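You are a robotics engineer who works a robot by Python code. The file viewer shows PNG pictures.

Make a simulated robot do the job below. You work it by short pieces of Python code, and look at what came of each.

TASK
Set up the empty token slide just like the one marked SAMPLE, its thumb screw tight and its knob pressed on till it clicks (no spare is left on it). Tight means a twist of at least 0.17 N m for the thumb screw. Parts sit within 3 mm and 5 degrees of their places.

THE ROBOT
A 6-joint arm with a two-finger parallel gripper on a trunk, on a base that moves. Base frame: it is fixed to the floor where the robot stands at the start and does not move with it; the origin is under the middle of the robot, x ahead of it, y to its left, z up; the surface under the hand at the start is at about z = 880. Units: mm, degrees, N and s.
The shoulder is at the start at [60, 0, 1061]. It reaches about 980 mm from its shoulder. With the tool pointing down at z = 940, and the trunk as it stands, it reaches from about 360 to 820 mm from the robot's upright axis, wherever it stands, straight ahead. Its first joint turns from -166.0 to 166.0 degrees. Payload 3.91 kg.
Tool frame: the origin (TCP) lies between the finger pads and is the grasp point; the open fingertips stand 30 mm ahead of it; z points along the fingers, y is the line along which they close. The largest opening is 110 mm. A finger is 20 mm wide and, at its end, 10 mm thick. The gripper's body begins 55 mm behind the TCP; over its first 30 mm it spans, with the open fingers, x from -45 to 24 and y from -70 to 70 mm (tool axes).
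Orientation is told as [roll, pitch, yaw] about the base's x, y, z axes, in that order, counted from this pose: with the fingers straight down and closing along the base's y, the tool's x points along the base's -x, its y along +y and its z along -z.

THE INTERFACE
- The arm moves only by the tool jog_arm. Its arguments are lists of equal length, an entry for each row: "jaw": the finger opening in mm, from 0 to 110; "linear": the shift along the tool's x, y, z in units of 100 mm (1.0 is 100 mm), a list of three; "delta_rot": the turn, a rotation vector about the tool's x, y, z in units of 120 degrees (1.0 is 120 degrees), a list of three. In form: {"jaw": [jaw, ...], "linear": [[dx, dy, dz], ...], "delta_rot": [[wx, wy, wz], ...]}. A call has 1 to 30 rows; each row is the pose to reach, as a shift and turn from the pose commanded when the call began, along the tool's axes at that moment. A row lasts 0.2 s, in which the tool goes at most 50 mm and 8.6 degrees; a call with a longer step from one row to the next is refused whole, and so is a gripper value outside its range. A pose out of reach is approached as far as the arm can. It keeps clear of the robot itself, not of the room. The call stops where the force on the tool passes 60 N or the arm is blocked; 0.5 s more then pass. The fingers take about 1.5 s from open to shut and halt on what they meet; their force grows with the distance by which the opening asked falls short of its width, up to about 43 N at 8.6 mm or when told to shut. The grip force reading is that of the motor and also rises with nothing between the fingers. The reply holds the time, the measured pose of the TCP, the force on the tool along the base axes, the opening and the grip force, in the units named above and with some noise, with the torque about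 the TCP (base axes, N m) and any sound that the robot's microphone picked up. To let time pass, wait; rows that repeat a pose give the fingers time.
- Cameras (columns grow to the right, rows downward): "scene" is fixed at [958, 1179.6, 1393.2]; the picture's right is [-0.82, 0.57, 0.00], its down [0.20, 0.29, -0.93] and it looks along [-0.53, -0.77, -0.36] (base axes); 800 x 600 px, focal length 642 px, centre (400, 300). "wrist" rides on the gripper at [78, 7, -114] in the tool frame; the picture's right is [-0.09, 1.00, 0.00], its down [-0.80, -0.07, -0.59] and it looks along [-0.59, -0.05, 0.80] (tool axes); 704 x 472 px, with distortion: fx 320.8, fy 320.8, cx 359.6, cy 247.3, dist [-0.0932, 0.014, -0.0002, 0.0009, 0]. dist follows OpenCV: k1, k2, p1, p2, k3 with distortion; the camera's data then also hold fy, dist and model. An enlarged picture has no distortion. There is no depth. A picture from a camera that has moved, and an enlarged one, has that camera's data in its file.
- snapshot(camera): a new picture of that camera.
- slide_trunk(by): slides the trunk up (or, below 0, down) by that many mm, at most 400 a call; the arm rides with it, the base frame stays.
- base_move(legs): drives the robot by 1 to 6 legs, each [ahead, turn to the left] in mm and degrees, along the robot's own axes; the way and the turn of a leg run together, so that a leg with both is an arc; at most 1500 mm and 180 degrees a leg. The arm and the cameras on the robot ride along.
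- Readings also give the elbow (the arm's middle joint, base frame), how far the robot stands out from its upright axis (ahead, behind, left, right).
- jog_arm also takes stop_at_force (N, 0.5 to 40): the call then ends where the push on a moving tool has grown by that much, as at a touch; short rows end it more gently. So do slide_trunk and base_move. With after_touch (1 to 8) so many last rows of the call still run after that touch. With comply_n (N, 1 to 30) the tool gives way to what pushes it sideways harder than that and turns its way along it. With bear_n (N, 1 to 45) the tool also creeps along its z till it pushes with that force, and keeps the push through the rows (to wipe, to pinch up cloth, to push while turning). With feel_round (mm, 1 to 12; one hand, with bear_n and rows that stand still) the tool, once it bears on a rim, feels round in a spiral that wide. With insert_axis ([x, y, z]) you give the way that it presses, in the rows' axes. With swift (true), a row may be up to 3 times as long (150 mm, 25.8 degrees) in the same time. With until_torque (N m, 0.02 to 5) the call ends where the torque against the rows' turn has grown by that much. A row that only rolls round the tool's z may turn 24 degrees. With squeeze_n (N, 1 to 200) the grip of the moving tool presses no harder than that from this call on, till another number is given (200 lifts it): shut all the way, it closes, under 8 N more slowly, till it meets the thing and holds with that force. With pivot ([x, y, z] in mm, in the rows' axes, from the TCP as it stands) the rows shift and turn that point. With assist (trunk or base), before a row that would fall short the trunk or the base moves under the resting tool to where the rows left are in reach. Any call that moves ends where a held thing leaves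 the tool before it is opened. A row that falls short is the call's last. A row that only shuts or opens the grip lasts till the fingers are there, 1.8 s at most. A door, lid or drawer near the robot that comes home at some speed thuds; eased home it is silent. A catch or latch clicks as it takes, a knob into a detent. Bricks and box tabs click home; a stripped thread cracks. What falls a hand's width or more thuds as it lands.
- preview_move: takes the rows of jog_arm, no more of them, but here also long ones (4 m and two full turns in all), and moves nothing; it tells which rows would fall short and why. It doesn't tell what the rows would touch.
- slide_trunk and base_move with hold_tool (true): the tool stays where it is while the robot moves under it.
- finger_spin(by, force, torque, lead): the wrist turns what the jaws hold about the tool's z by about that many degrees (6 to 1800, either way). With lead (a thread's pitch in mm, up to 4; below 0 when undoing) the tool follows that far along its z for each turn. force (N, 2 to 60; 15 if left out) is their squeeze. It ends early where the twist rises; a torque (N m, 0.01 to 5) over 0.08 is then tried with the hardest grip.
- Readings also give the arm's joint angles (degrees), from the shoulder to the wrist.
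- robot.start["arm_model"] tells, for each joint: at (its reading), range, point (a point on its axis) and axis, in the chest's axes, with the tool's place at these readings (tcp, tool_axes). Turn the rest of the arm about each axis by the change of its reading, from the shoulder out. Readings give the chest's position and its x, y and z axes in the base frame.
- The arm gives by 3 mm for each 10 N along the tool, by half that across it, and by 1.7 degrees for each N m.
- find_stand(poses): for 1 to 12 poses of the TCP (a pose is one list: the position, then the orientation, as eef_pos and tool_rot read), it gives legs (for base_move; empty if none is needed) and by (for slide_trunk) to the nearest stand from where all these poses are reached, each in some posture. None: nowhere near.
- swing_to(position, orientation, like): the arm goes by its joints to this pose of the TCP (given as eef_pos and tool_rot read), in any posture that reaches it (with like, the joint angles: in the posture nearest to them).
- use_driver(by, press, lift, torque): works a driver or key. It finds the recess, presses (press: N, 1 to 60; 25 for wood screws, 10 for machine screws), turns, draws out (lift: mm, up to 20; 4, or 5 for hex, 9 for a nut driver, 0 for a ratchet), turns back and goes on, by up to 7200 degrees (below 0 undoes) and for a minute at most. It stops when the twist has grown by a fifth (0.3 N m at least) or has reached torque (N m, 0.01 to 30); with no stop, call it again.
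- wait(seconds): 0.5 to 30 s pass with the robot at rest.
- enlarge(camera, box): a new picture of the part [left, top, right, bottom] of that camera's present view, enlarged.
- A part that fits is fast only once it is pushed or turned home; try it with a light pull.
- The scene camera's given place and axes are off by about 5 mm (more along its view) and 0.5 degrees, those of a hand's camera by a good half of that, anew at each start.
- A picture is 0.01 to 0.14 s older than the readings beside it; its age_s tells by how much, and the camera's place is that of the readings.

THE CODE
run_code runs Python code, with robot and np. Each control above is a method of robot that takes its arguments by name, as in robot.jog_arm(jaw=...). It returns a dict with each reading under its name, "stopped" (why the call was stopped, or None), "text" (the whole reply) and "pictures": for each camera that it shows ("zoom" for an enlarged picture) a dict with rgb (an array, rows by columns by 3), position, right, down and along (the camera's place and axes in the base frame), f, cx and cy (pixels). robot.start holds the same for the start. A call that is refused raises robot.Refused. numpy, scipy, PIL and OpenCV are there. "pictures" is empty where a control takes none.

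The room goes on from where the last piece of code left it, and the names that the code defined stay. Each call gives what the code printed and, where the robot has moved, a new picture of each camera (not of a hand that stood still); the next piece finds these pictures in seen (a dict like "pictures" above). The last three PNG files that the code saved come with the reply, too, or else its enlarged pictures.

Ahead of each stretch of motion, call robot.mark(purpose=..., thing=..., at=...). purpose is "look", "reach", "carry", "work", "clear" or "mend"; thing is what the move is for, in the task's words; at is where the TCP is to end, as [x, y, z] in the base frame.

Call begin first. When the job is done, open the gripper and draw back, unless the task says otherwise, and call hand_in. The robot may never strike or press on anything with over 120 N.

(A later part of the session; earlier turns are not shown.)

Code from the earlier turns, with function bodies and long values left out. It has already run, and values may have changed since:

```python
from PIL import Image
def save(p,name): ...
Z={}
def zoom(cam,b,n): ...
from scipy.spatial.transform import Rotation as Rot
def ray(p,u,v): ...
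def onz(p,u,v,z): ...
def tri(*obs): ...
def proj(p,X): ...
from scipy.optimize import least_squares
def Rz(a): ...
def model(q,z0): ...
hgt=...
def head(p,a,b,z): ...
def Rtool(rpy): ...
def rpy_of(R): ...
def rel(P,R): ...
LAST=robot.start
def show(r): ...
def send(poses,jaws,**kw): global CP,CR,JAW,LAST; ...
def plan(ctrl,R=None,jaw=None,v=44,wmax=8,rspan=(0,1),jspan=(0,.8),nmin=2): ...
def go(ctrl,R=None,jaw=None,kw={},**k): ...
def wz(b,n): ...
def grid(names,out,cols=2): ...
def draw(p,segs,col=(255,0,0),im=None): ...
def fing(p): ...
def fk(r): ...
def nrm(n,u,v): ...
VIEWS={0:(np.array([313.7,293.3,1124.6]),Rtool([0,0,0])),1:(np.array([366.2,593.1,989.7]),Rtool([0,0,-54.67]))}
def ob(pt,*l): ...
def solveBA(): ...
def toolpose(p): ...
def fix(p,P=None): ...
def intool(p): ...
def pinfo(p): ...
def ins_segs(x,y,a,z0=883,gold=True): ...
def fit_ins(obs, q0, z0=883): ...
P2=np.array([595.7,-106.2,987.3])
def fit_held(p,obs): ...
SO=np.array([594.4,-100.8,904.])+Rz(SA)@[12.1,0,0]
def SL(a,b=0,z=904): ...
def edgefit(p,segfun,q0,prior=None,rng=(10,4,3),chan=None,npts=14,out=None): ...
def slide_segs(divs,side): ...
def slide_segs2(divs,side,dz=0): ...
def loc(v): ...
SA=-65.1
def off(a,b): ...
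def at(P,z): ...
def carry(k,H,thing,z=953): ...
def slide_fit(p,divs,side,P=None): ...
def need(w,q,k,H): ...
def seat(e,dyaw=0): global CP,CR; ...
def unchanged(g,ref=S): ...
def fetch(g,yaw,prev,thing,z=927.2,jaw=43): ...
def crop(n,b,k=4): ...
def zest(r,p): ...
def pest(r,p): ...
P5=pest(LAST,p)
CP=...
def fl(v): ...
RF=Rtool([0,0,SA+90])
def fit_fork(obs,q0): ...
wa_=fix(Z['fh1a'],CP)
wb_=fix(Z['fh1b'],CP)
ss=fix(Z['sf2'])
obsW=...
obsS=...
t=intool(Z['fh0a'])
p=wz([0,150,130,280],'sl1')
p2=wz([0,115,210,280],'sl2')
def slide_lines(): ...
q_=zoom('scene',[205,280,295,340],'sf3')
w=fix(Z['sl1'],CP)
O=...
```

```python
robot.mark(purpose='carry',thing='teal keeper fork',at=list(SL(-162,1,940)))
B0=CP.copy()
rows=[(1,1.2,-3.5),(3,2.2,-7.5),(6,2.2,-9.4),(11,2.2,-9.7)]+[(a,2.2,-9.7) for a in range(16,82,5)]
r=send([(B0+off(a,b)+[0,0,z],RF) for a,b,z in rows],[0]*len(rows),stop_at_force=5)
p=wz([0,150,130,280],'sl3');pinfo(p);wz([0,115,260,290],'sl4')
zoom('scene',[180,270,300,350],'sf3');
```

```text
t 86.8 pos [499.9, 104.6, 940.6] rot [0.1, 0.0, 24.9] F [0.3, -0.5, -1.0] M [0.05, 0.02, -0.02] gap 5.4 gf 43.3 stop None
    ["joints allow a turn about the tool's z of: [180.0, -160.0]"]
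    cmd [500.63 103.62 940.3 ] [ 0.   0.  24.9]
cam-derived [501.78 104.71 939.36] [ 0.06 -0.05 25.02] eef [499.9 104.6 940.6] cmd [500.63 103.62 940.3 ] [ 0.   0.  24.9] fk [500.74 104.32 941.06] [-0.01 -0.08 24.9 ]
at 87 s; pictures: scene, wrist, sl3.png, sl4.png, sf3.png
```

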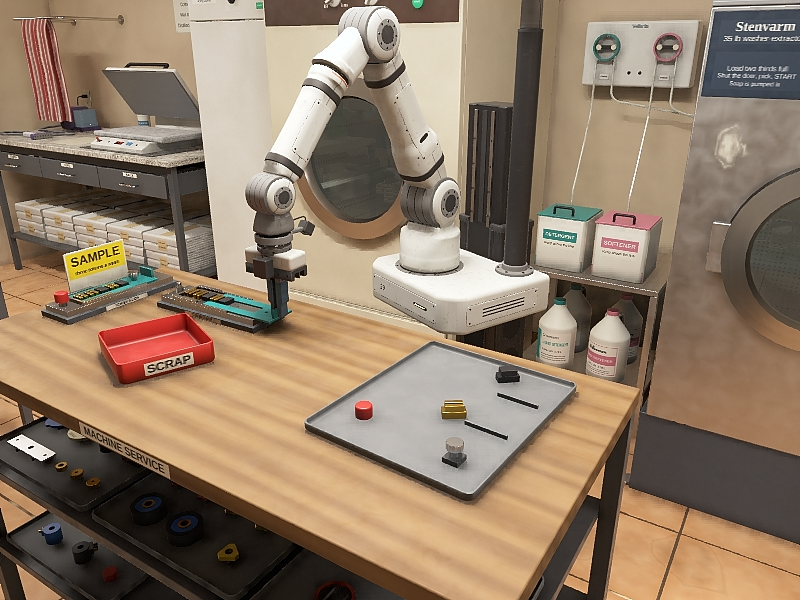

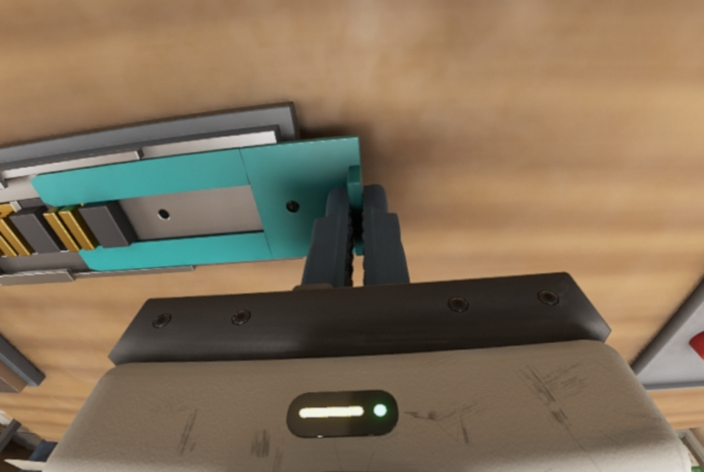

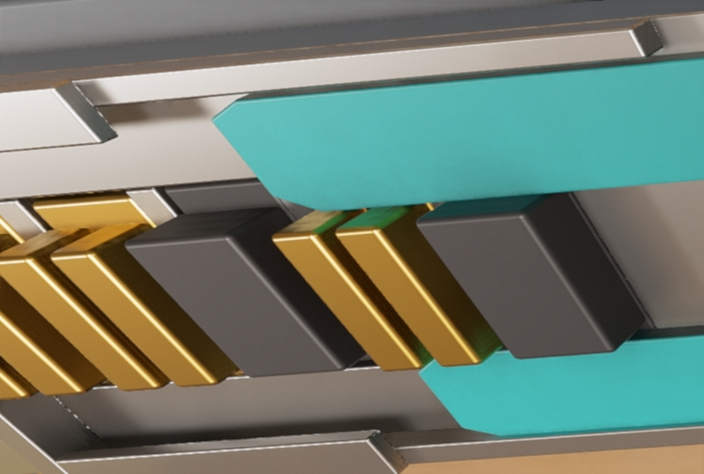

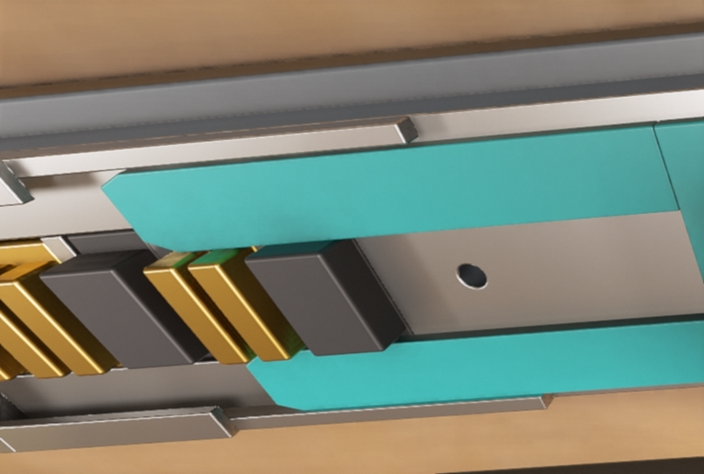

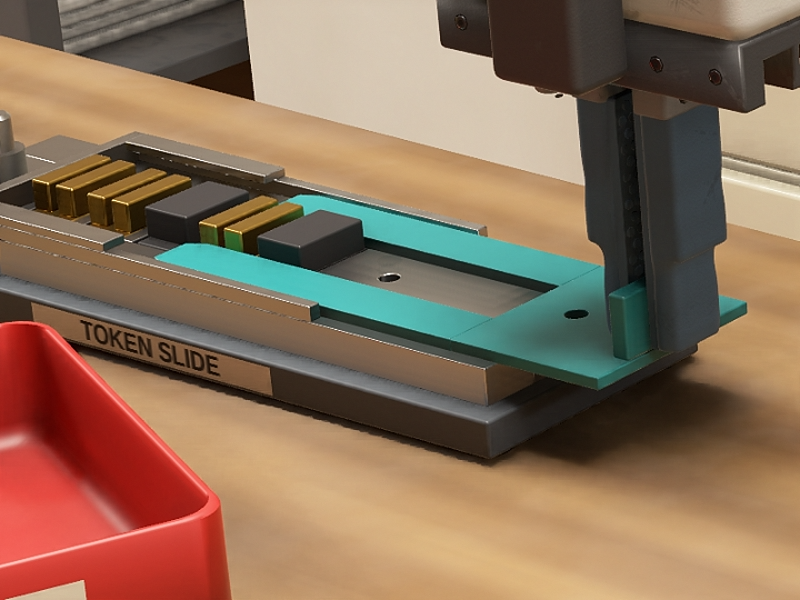

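```python
w=fix(Z['sl3'],CP);w4=fix(Z['sl4'],CP)
O=[(w,(-134.03,-38,4.5),(630,30)),(w,(-134.03,-34,4.5),(644,56)),(w,(-106.6,18.55,0),(649,328)),(w,(-38.8,-18.5,0),(155,187)),(w,(-33.95,-18.5,0),(126,190)),(w4,(-129.47,0,0),(472,276)),(w,(-48.3,29.2,7),(367,439)),(w,(-48.3,-29.2,7),(102,143)),(w,(-48.3,-38,7),(55,88)),(w4,(-134.03,38,4.5),(548,408))]
def fit_slide(O,free):
    def full(x): q=np.zeros(6);q[free]=x;return q
    def M(x,l): return full(x)[:3]+[-129.47,0,0]+Rot.from_euler('xyz',full(x)[3:],degrees=True).as_matrix()@(np.array(l,float)+[129.47,0,0])
    s_=least_squares(lambda x:np.concatenate([proj(p_,SO+Rz(SA)@M(x,l))[0]-np.array(uv) for p_,l,uv in O]),np.zeros(len(free)))
    print(full(s_.x),np.abs(s_.fun).max().round(1),'at lips',M(s_.x,(-50,0,0)))
fit_slide(O,[0,1,2,5]);fit_slide(O,[0,1,2,3,4,5])
wb_=fix(wz([220,125,400,270],'fh2b'),CP)
qf=fit_fork([(w,(142,-30.3,0),(213,119)),(w,(142,17.6,0),(419,372)),(w,(135.4,-33.3,0),(236,101)),(w,(142,30.3,0),(462,427)),(w,(135.4,33.3,0),(500,436))]+[(wb_,)+o[1:] for o in obsW[8:]],[-203,0,4,0,0,0])
ss=fix(Z['sf3']);print(loc(onz(ss,389,278,904)),loc(onz(ss,576,314,907.6)))
zoom('scene',[185,285,245,320],'b3');
```

```text
[ 3.71  0.97 -0.99  0.    0.    0.03] 13.4 at lips [-46.29   1.01  -0.99]
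[ 4.38  1.23 -1.9   0.21 -0.41  0.03] 12.6 at lips [-45.62   1.27  -1.34]
fork hole(top) [-202.61    1.16    3.98    0.15   -0.12   -0.01] tip [-60.61   1.14   4.28] err 3.6
[-126.73    0.1     0.  ] [-200.66   -0.47    3.6 ]
at 87 s; pictures: fh2b.png, b3.png
```

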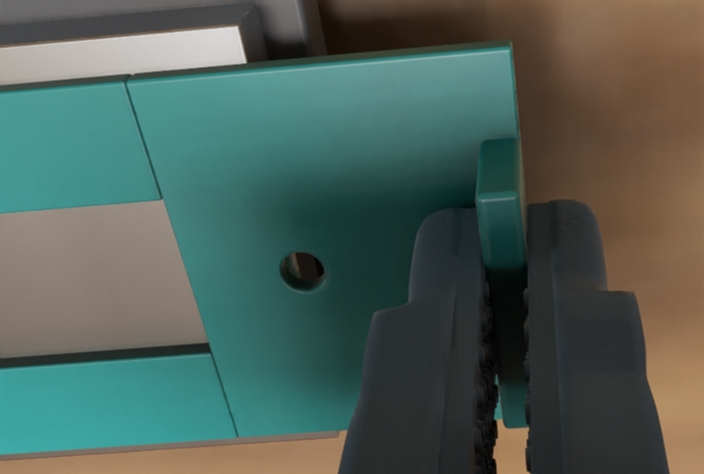

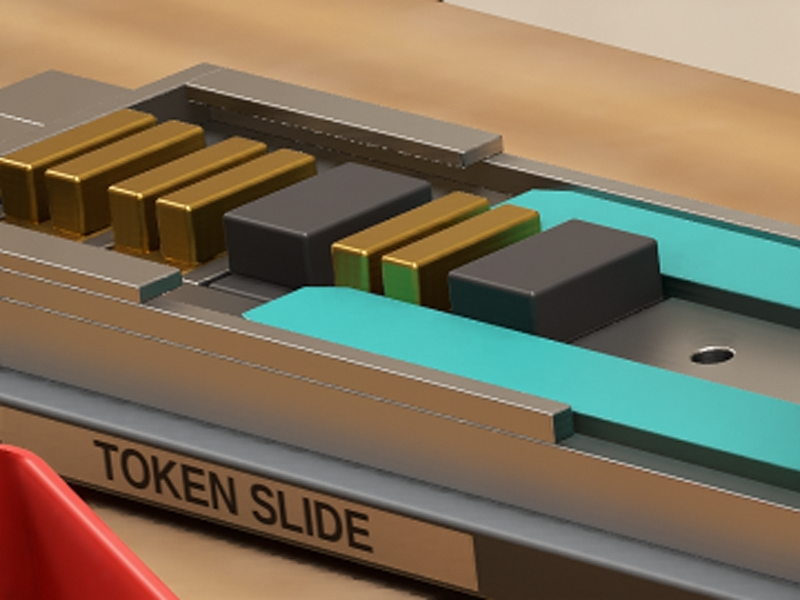

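```python
robot.mark(purpose='work',thing='teal keeper fork',at=list(CP+off(75,0)))
B0=CP.copy();RF2=Rot.from_rotvec(off(0,.2),degrees=True).as_matrix()@RF
rows=[(3,0,-.8),(7,0,-1.1)]+[(a,0,-1.1) for a in list(range(12,70,5))+[70,72,74,76,78,80]]
r=send([(B0+off(a,b)+[0,0,z],RF2) for a,b,z in rows],[0]*len(rows),stop_at_force=6)
p=wz([235,165,355,245],'fh3');pinfo(p);wz([0,115,330,290],'sl4')
print(loc(pest(r,p))-loc(B0))
zoom('scene',[165,270,285,350],'sf3');
```

```text
t 88.0 pos [503.1, 98.1, 940.3] rot [0.1, -0.1, 24.9] F [-0.5, 0.4, 1.6] M [0.03, 0.06, 0.01] gap 5.4 gf 43.2 stop stopped in row 4: the force on the tool changed by as much as was asked; the commanded pose now lies on the row's line, as far along as the tool got
    ["joints allow a turn about the tool's z of: [180.0, -160.0]", "stopped in row 4: the force on the tool changed by as much as was asked; the commanded pose now lies on the row's line, as far along as the tool got"]
    cmd [503.1  98.1 940.3] [ 0.1 -0.1 24.9]
cam-derived [503.38  98.26 939.88] [ 0.08 -0.06 25.04] eef [503.1  98.1 940.3] cmd [503.1  98.1 940.3] [ 0.1 -0.1 24.9] fk [502.81  99.21 941.29] [ 0.06 -0.11 24.92]
[ 5.41 -0.04  0.36]
at 88 s; pictures: scene, wrist, fh3.png, sl4.png, sf3.png
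```

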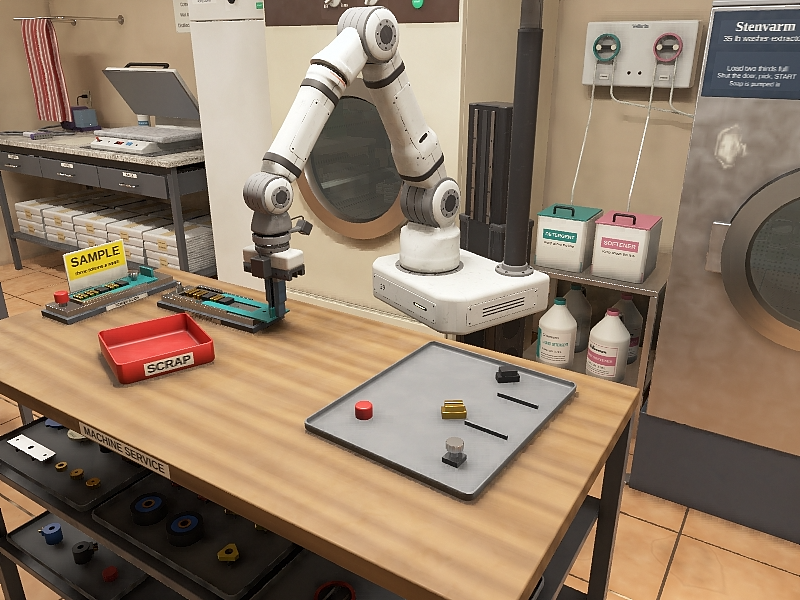

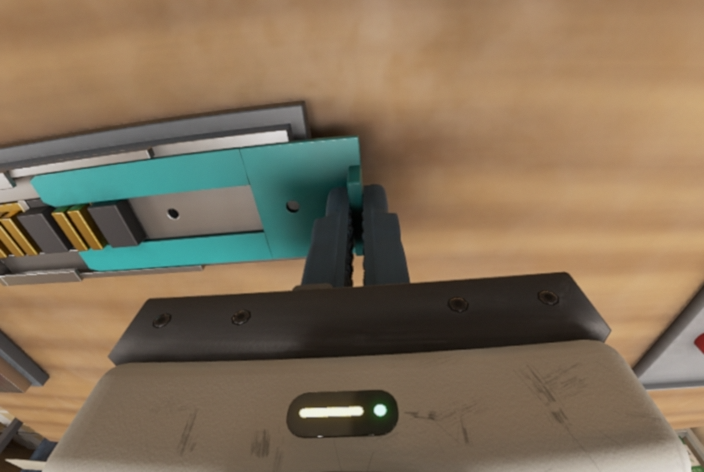

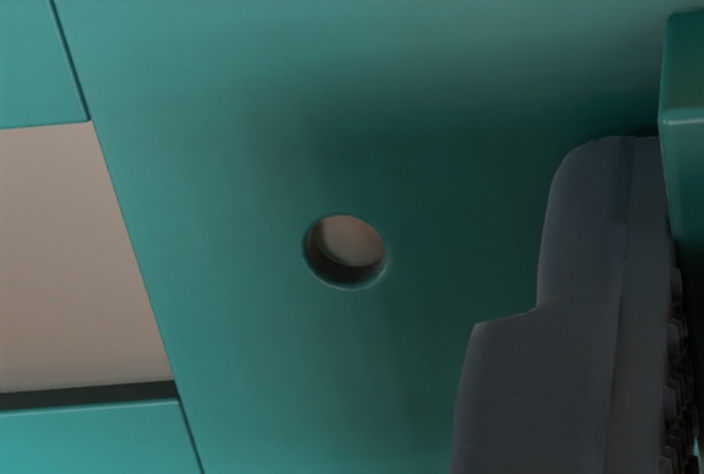

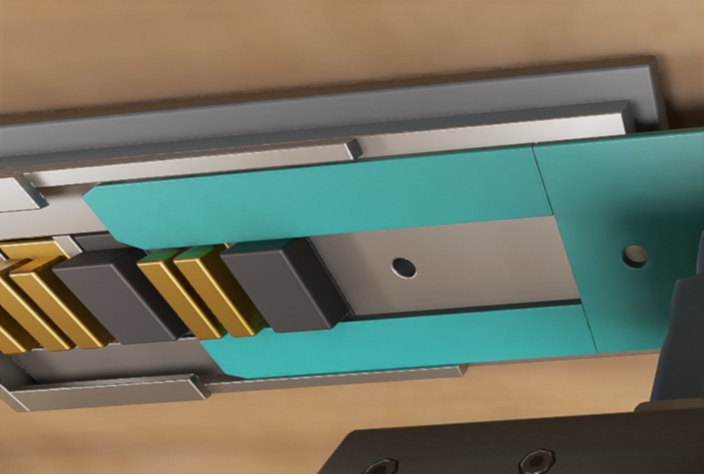

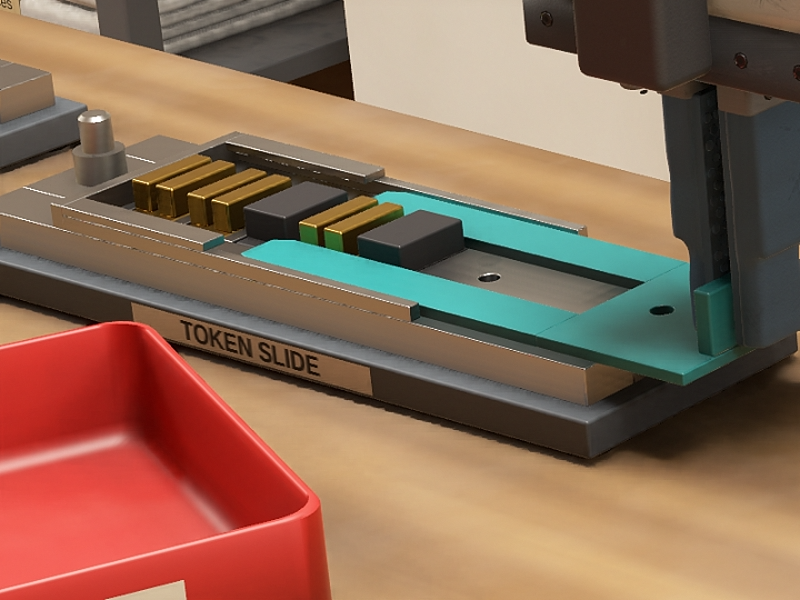

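```python
CR=RF2;CP=B0+off(6,0)+[0,0,-.5];B1=CP.copy()
rows=[(2,0,.5),(6,0,.5)]+[(a,0,.5) for a in list(range(10,64,5))+[63,66,68,70,72,74,76]]
r=send([(B1+off(a,b)+[0,0,z],RF2) for a,b,z in rows],[0]*len(rows),stop_at_force=7)
p=wz([235,165,355,245],'fh3');pinfo(p);wz([0,115,330,290],'sl4')
print(loc(pest(r,p))-loc(B0))
zoom('scene',[165,270,285,350],'sf3');
```

```text
t 92.4 pos [533.0, 35.9, 940.9] rot [0.1, -0.1, 24.8] F [-0.6, 1.6, 0.6] M [0.05, -0.04, -0.05] gap 5.4 gf 43.6 stop stopped in row 20: the force on the tool changed by as much as was asked; the commanded pose now lies on the row's line, as far along as the tool got
    ["joints allow a turn about the tool's z of: [190.0, -150.0]", "stopped in row 20: the force on the tool changed by as much as was asked; the commanded pose now lies on the row's line, as far along as the tool got"]
    cmd [533.   35.9 940.9] [ 0.2  0.  24.9]
cam-derived [532.99  35.62 939.81] [ 0.07 -0.01 25.04] eef [533.   35.9 940.9] cmd [533.   35.9 940.9] [ 0.2  0.  24.9] fk [532.54  35.98 941.24] [ 0.03 -0.11 24.82]
[74.92  0.49  0.47]
at 92 s; pictures: scene, wrist, fh3.png, sl4.png, sf3.png
```

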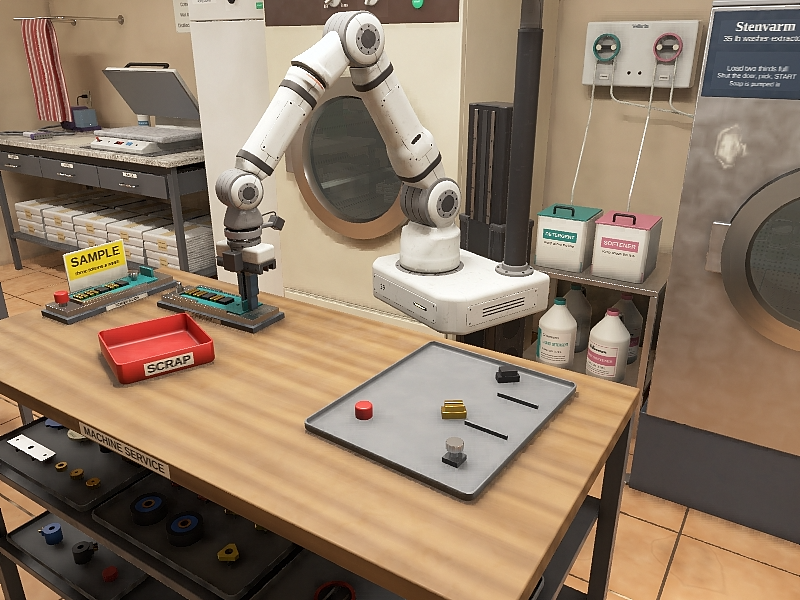

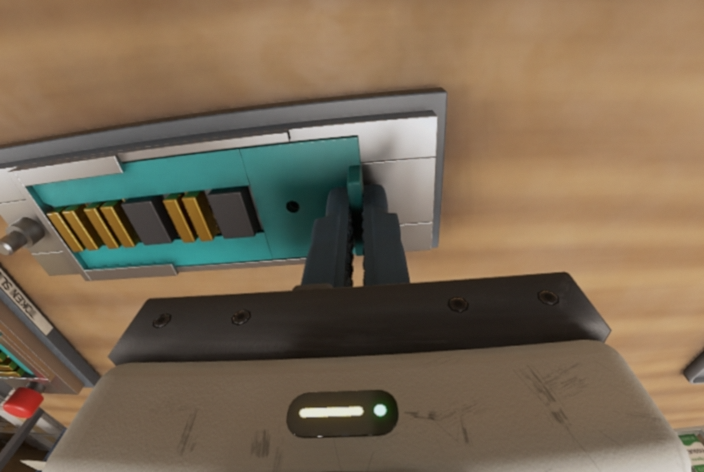

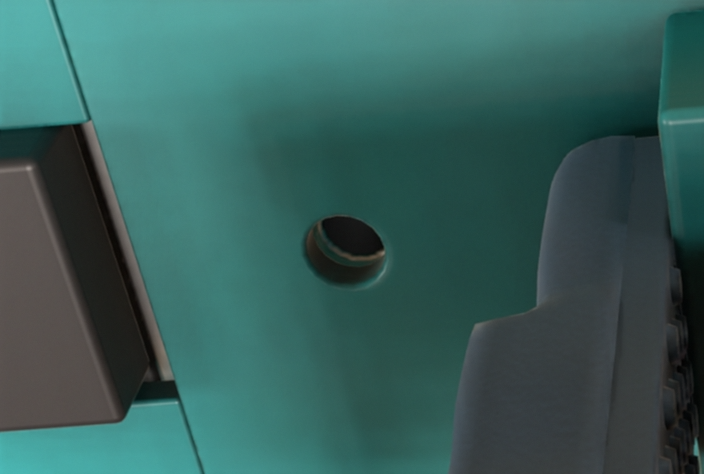

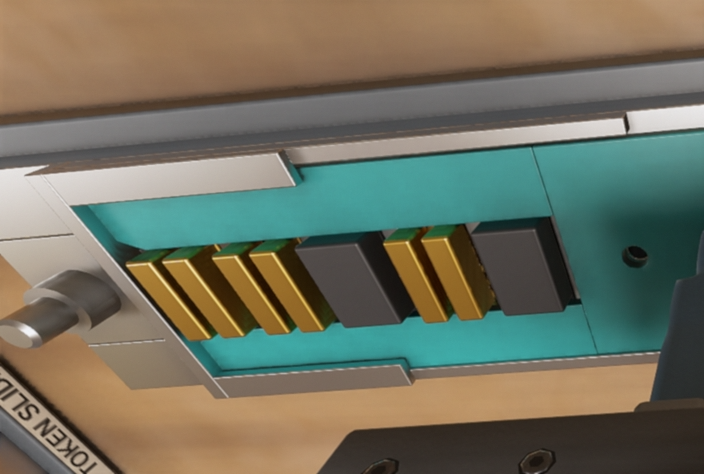

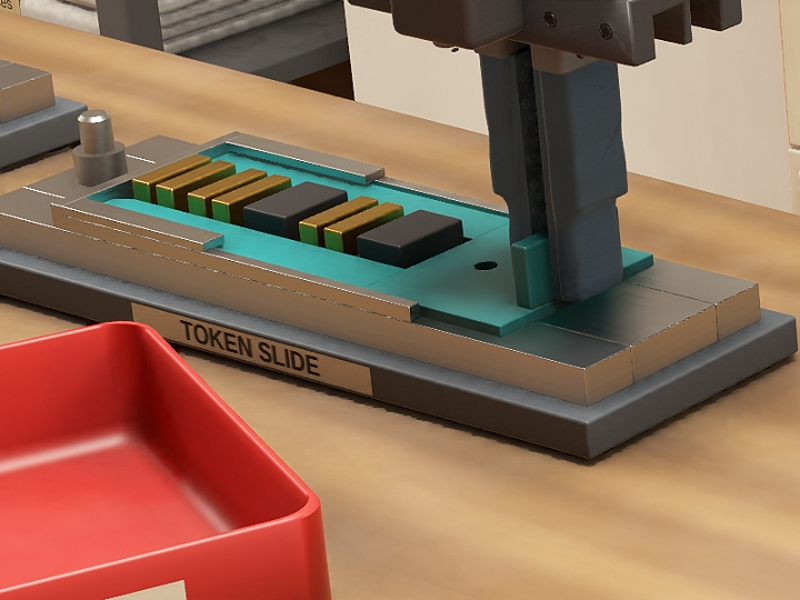

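```python
P7=pest(LAST,Z['fh3']);CR=RF2;CP=at(B0+off(75.2,0),940.4)
wz([0,195,90,265],'pin1')
w=fix(Z['sc1'],P5);s2=fix(zoom('scene',[425,425,485,470],'ssc'))
print('screw top',tri((w,398,319),(fix(Z['c2']),199,494)),tri((w,398,319),(fix(Z['v1e'],VIEWS[1][0]),512,235)))
def circ(c,r,z): return np.array([[c[0]+r*np.cos(t),c[1]+r*np.sin(t),z] for t in np.linspace(0,2*np.pi,40)])
rim=[(252,316),(268,279),(299,240),(340,209),(385,192),(433,187),(477,190),(513,207),(537,233),(547,271),(543,313),(524,358),(490,398),(446,428),(392,448),(338,451),(291,439),(263,410),(251,363)]
for z in(910,912,914):
    Q=np.array([onz(w,*uv,z) for uv in rim]);s_=least_squares(lambda c:np.linalg.norm(Q[:,:2]-c[:2],axis=1)-c[2],[497,631,12]);print(z,s_.x,np.abs(s_.fun).max())
c=[497.3,631.6]
grid([draw(s2,[circ(c,12,912.5),circ(c,12,902.5),circ(c,6,892)]),draw(w,[circ(c,12,912.5),circ(c,12,902.5),circ(c,6,892)])],'g1.png')
sa=fix(Z['a3']);c0=onz(sa,391,347,908);print(c0,[hgt(sa,c0,*uv) for uv in[(386,300),(380,255)]],np.linalg.norm(onz(sa,355,347,908)-onz(sa,427,347,908)))
sa=fix(Z['a']);c0=onz(sa,167,401,904);print(c0,[hgt(sa,c0,*uv) for uv in[(162,378),(155,341)]])
sb=fix(Z['b2']);c0=onz(sb,153,166,904);print(loc(c0),[hgt(sb,c0,*uv) for uv in[(148,123),(141,71)]])
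print('pin top',*[(loc(x),e_) for x,e_ in [tri((fix(Z['h1c'],P2),383,408),(sb,141,71))]])
```

```text
screw top (array([496.4 , 631.69, 912.62]), [0.59, 0.59]) (array([495.85, 631.55, 913.97]), [0.36, 0.36])
910 [497.23 633.7   11.88] 0.40372286919508404
912 [496.63 632.49  11.7 ] 0.39758621640152647
914 [496.03 631.28  11.52] 0.3914494768717116
[ 681.53 -269.55  908.  ] [np.float64(9.61826252149781), np.float64(18.821865753888414)] 14.028804829411143
[ 835.19 -205.64  904.  ] [np.float64(10.043380141576675), np.float64(25.99269916479216)]
[41.35 -0.71  0.  ] [np.float64(9.790122782500887), np.float64(21.58966780694809)]
pin top (array([39.89,  0.06, 22.03]), [0.23, 0.23])
at 92 s; pictures: pin1.png, ssc.png, g1.png
```

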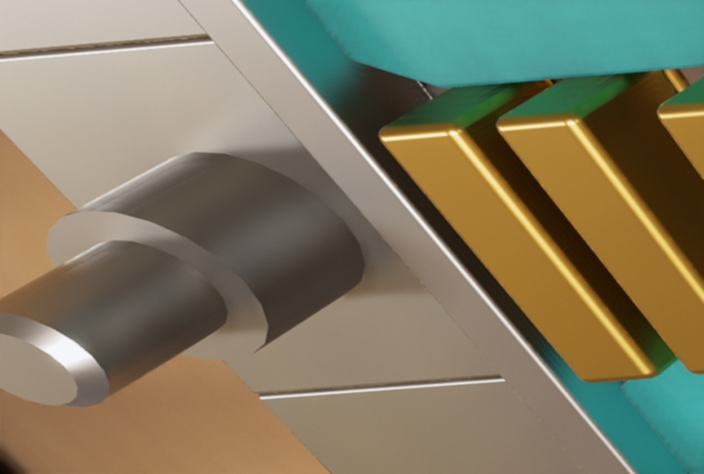

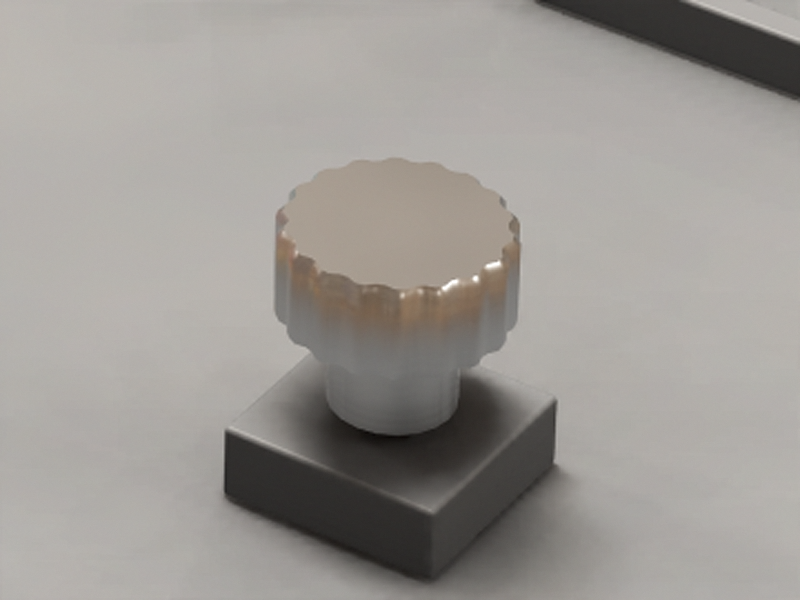

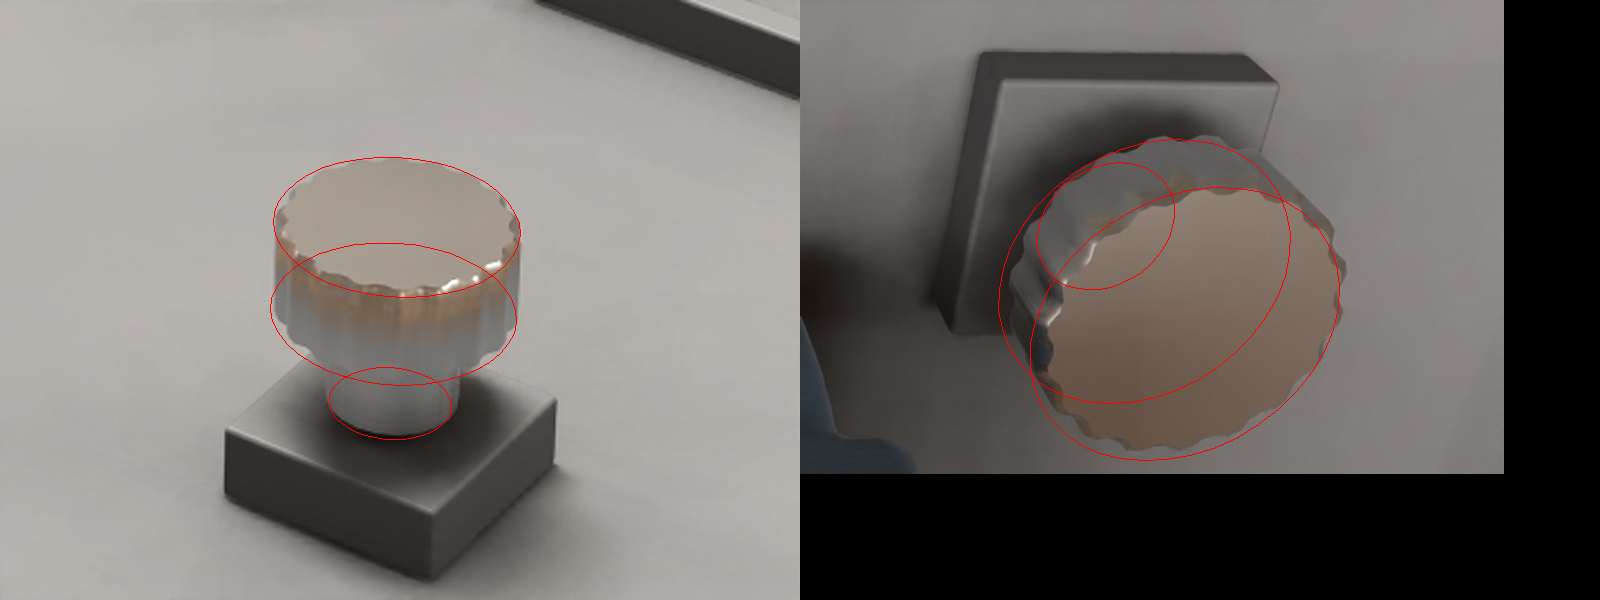

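```python
SC=np.array([496.6,631.6,912.8])
assert unchanged(SC)
robot.mark(purpose='clear',thing='teal keeper fork',at=list(at(CP,985)))
send([(CP,CR)],[18])
wz([235,165,355,245],'fh4')
robot.mark(purpose='reach',thing='thumb screw',at=list(at(SC,932.5)))
T=at(SC,932.7);d=T-CP;d[2]=0;d/=np.linalg.norm(d)
a,j=plan([at(CP,1010),at(CP,1035),at(T-60*d,1020),at(T,1010),at(T,990),at(T,938)],RF,jaw=40,jspan=(.1,.6))
r=send(a+[(T,RF)],j+[40])
p=wz([290,160,430,255],'h7');pinfo(p)
zoom('scene',[415,415,495,475],'b3');
```

```text
diff 3.945
t 93.2 pos [533.1, 35.9, 940.6] rot [0.1, -0.1, 24.8] F [0.1, 1.1, 1.3] M [-0.01, 0.03, -0.02] gap 18.2 gf 0.1 stop None
    ['mean force: [-0.07, 0.51, 0.43]', "joints allow a turn about the tool's z of: [190.0, -150.0]"]
    cmd [532.29  35.41 940.4 ] [ 0.2  0.  24.9]
t 97.7 pos [496.0, 631.8, 932.7] rot [0.0, 0.1, 24.7] F [0.7, 0.3, -0.6] M [0.02, 0.06, 0.0] gap 39.8 gf 0.0 stop None
    ["joints allow a turn about the tool's z of: [140.0, -200.0]"]
    cmd [496.6 631.6 932.7] [ 0.   0.  24.9]
cam-derived [496.15 630.96 932.5 ] [-0.1   0.01 24.72] eef [496.  631.8 932.7] cmd [496.6 631.6 932.7] [ 0.   0.  24.9] fk [496.29 631.49 933.71] [-0.08 -0.05 24.71]
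at 98 s; pictures: scene, wrist, fh4.png, h7.png, b3.png
```

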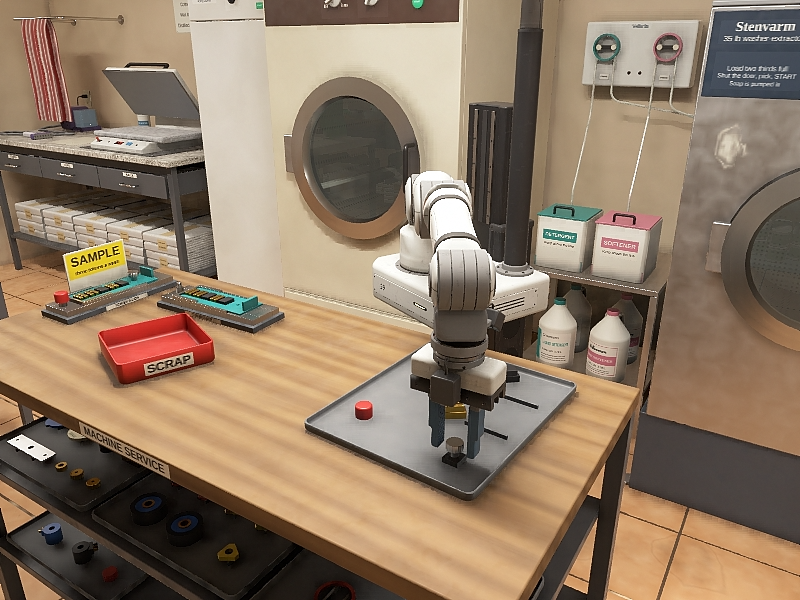

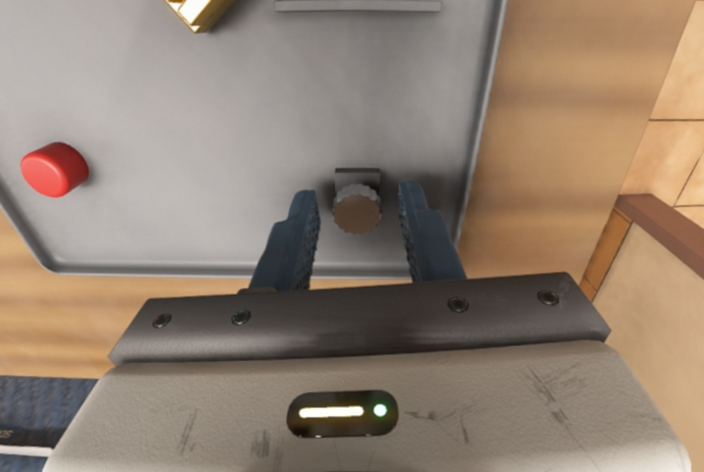

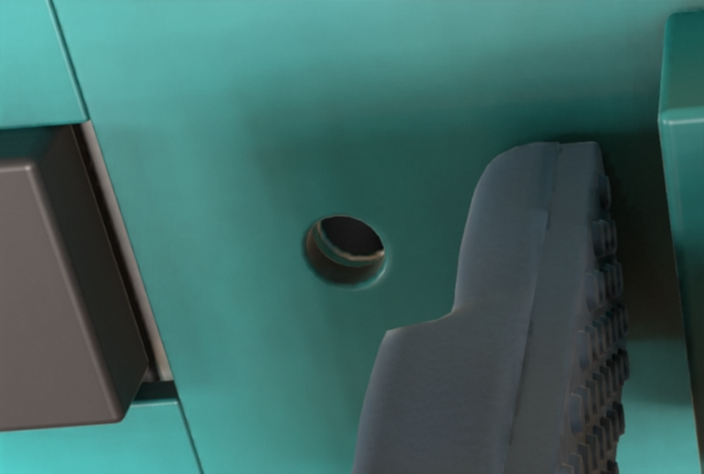

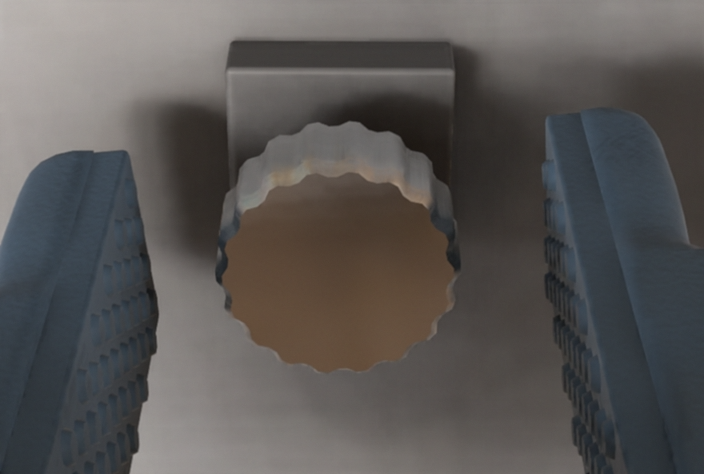

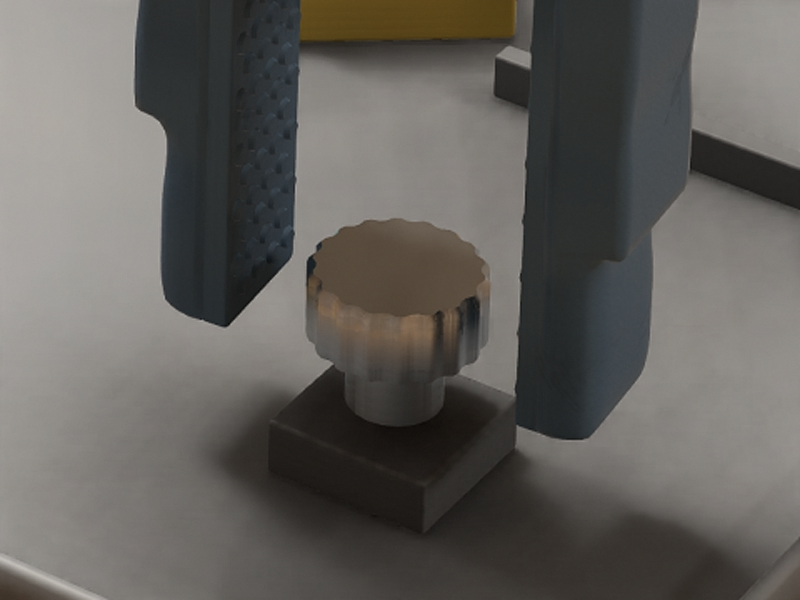

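```python
t=intool(Z['h7'])
rim=[(312,173),(352,172),(390,184),(422,205),(445,232),(455,264),(453,300),(436,332),(406,358),(369,371),(328,374),(285,363),(251,340),(231,309),(224,275),(226,243),(246,210),(276,186)]
def cfit(t,rim,z):
    Q=np.array([onz(t,*uv,z) for uv in rim]);s_=least_squares(lambda c:np.linalg.norm(Q[:,:2]-c[:2],axis=1)-c[2],[*Q.mean(0)[:2],12]);return s_.x,np.abs(s_.fun).max().round(2)
for z in(19,20,21): print(z,cfit(t,rim,z))
sb=fix(Z['b3']);Pn=pest(LAST,Z['h7']);Rn=toolpose(Z['h7'])[1]
O=[((-9.8,-20.8,30),(229,328)),((9.8,-20.8,30),(294,258)),((-9.8,20.8,30),(516,427))]
s_=least_squares(lambda d:np.r_[np.concatenate([proj(sb,Pn+d+Rn@np.array(l))[0]-uv for l,uv in O]),d*.5],[0,0,0]);print(s_.x,s_.fun)
w=fix(Z['h7'],Pn+s_.x);c,_=cfit(t,rim,20);uv=proj(t,[c[0],c[1],20])[0]
X_,e_=tri((w,*uv),(sb,399,267));print(Rn.T@(X_-w['P']),e_)
```

```text
19 (array([-0.47, -0.58, 11.42]), np.float64(0.21))
20 (array([-1.06, -0.64, 11.5 ]), np.float64(0.21))
21 (array([-1.65, -0.7 , 11.59]), np.float64(0.21))
[-0.02  0.44 -1.76] [-1.47  1.79  1.52 -1.44 -0.03 -0.42 -0.01  0.22 -0.88]
[-0.43 -0.7  18.84] [0.14, 0.14]
at 98 s; pictures: none, as the robot has not moved
```

```python
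wz([10,130,110,205],'kn3');P8=Pn
r=send([(CP,CR)],[0])
assert 20<r['finger_gap']<25
HOLE=P7+toolpose(Z['fh3'])[1]@[.15,-34.54,32.3];print(HOLE)
T=at(HOLE-RF@[-.5,0,0],964)
robot.mark(purpose='carry',thing='thumb screw',at=list(at(T,952)))
r=send([(CP+[0,0,z],CR) for z in(3,8,13)],[0]*3,stop_at_force=10)
assert not r['stopped']
d=T-CP;d[2]=0;d/=np.linalg.norm(d)
a,j=plan([at(CP,1000),at(CP+30*d,1025),at(T-60*d,1030),at(T,1030),at(T,1010),at(T,969)],RF)
r=send(a+[(T,RF)],j+[0])
p=wz([290,145,430,240],'h7b');pinfo(p)
zoom('scene',[205,270,275,322],'b3');
```

```text
t 98.4 pos [496.2, 631.9, 932.5] rot [0.0, 0.1, 24.7] F [-0.1, -0.1, -0.1] M [0.01, 0.0, 0.0] gap 22.3 gf 42.9 stop None
    ['mean force: [-0.05, -0.26, 0.12]', "joints allow a turn about the tool's z of: [140.0, -200.0]"]
    cmd [496.6 631.6 932.7] [ 0.   0.  24.9]
[547.09   4.55 908.43]
t 99.4 pos [495.6, 632.4, 945.0] rot [0.0, 0.1, 24.7] F [-0.1, 0.1, 0.2] M [0.04, -0.01, 0.0] gap 22.3 gf 43.3 stop None
    ["joints allow a turn about the tool's z of: [140.0, -200.0]"]
    cmd [496.6 631.6 945.7] [ 0.   0.  24.9]
t 103.9 pos [546.7, 5.1, 964.5] rot [0.0, 0.1, 24.7] F [-0.2, -0.2, -0.4] M [-0.01, 0.0, 0.01] gap 22.3 gf 43.0 stop None
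    ["joints allow a turn about the tool's z of: [190.0, -140.0]"]
    cmd [546.64   4.34 964.  ] [ 0.   0.  24.9]
cam-derived [546.63   3.96 961.87] [ 0.01  0.17 24.81] eef [546.7   5.1 964.5] cmd [546.64   4.34 964.  ] [ 0.   0.  24.9] fk [546.67   3.99 963.74] [-0.12  0.07 24.74]
at 104 s; pictures: scene, wrist, kn3.png, h7b.png, b3.png
```

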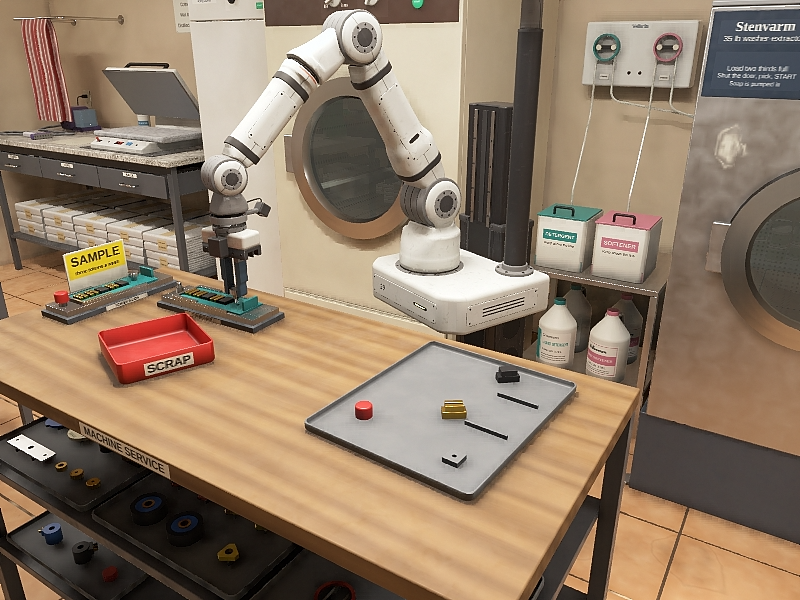

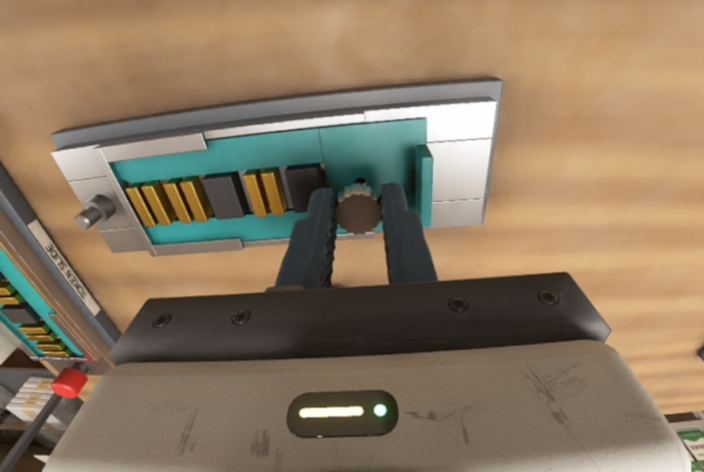

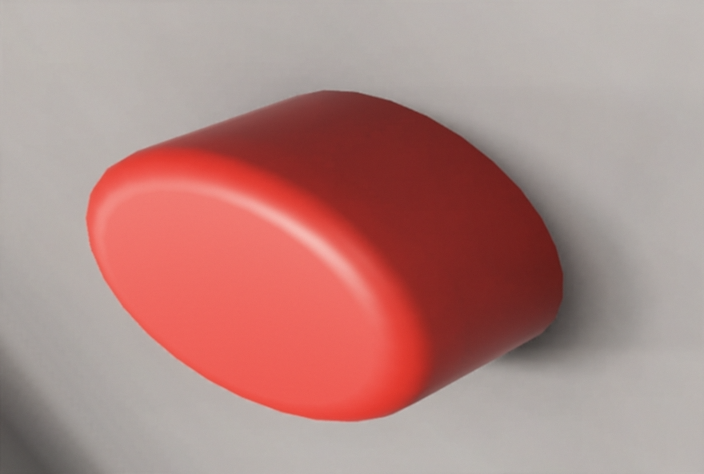

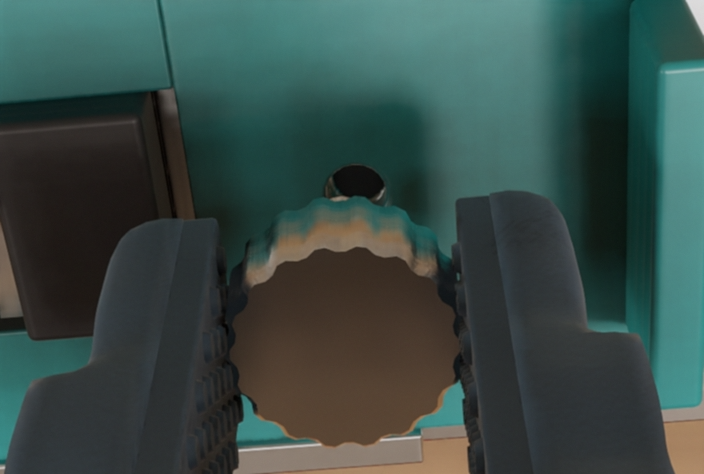

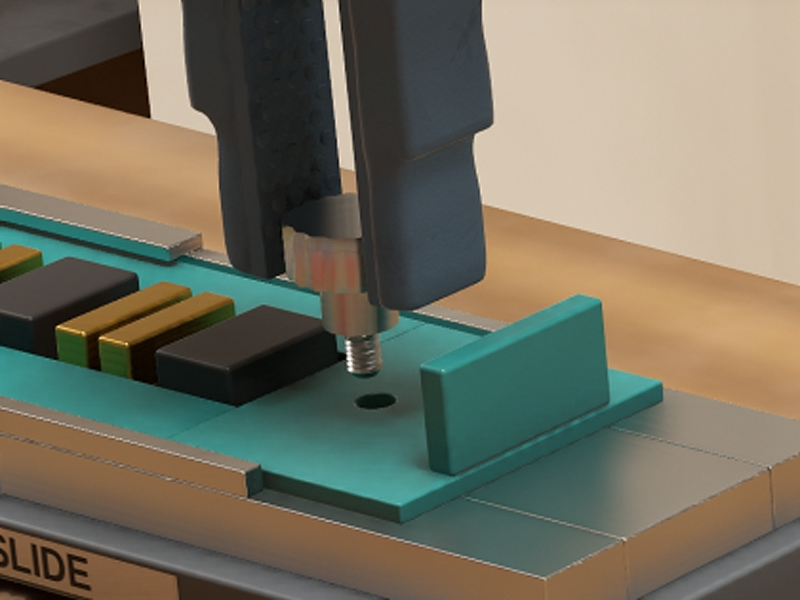

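```python
Pn=pest(LAST,Z['h7b']);w=fix(Z['h7b'],Pn);sb=fix(Z['b3']);t=intool(Z['h7b']);Rn=w['R']
P9=Pn.copy();wz([50,175,150,250],'pin2')
rim=[(319,249),(359,247),(398,258),(430,279),(452,306),(460,372),(443,405),(413,432),(376,444),(335,447),(293,438),(258,415),(238,384),(232,318),(252,286),(283,262)]
c,_=cfit(t,rim,19);print('head',c,_)
zh=Pn[2]-908.4;h=onz(t,356,188,zh);print('hole in tool',h)
# fork features for scale
wf=wz([290,105,450,245],'h7c')
hs=onz(sb,376,401,908.4)
print('hole scene',hs)
for zt in(912,913,914): print(zt,Rn.T@(onz(sb,365,373,zt)-hs))
for n,uv,z in[('collar',(360,325),921.5),('head',(353,214),944)]: 
    v=Rn.T@(onz(sb,*uv,z)-hs);print(n,v)
d=Rn.T@ray(sb,365,373)[1];nrm_=np.array([-d[1],d[0]]);nrm_/=np.linalg.norm(nrm_);print('normal',nrm_,[(Rn.T@(onz(sb,*uv,z)-hs))[:2]@nrm_ for uv,z in[((365,373),913),((360.5,325),921.5)]],'wrist says',(c[:2]-h[:2])@nrm_)
```

```text
head [-0.48  0.07 11.45] 0.17
hole in tool [ 0.05  1.2  55.04]
hole scene [546.98   3.76 908.4 ]
912 [ 2.37 -4.43 -3.59]
913 [ 0.56 -2.56 -4.6 ]
914 [-1.26 -0.69 -5.6 ]
collar [  1.61  -3.68 -13.1 ]
head [ -1.22   0.3  -35.6 ]
normal [0.72 0.7 ] [np.float64(-1.3816554581644298), np.float64(-1.3128595092156903)] wrist says -1.171921889610416
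at 104 s; pictures: pin2.png, h7c.png
```

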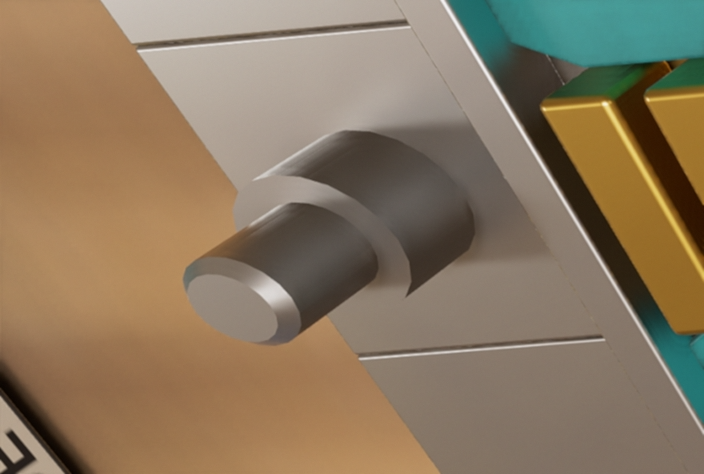

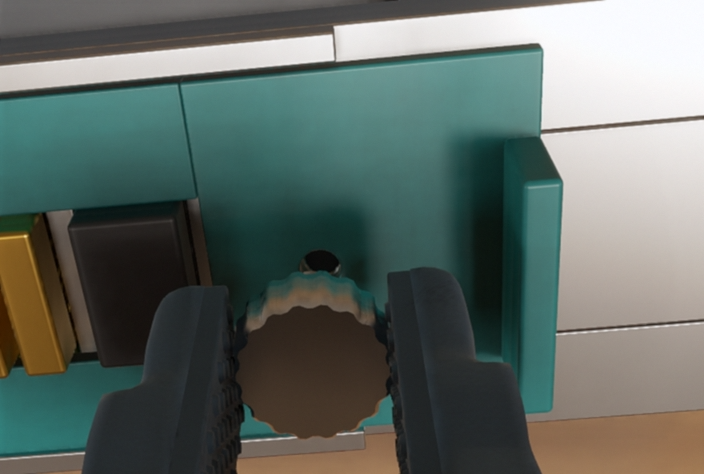

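```python
T=CP+RF@[.65,1.15,0]
r=send([(at(T,z),RF) for z in(962.5,960.5,958,955.5,953,951,949)],[0]*7,stop_at_force=4)
p=wz([290,105,450,245],'h7d');pinfo(p);z=zest(r,p);print(z)
if r['stopped']: CP=at(T,z);CR=RF
zoom('scene',[205,270,275,322],'b3');
```

```text
t 105.8 pos [546.3, 5.3, 953.2] rot [0.1, 0.1, 24.7] F [-0.7, -0.6, 1.5] M [0.05, 0.0, 0.04] gap 22.3 gf 42.4 stop stopped in row 7: the force on the tool changed by as much as was asked; the commanded pose now lies on the row's line, as far along as the tool got
    ["joints allow a turn about the tool's z of: [190.0, -140.0]", "stopped in row 7: the force on the tool changed by as much as was asked; the commanded pose now lies on the row's line, as far along as the tool got"]
    cmd [546.3   5.3 953.2] [ 0.   0.  24.9]
cam-derived [546.68   4.84 950.96] [-0.03  0.04 24.86] eef [546.3   5.3 953.2] cmd [546.3   5.3 953.2] [ 0.   0.  24.9] fk [545.62   4.99 953.22] [-0.05  0.03 24.77]
952.6263005061036
at 106 s; pictures: scene, wrist, h7d.png, b3.png
```

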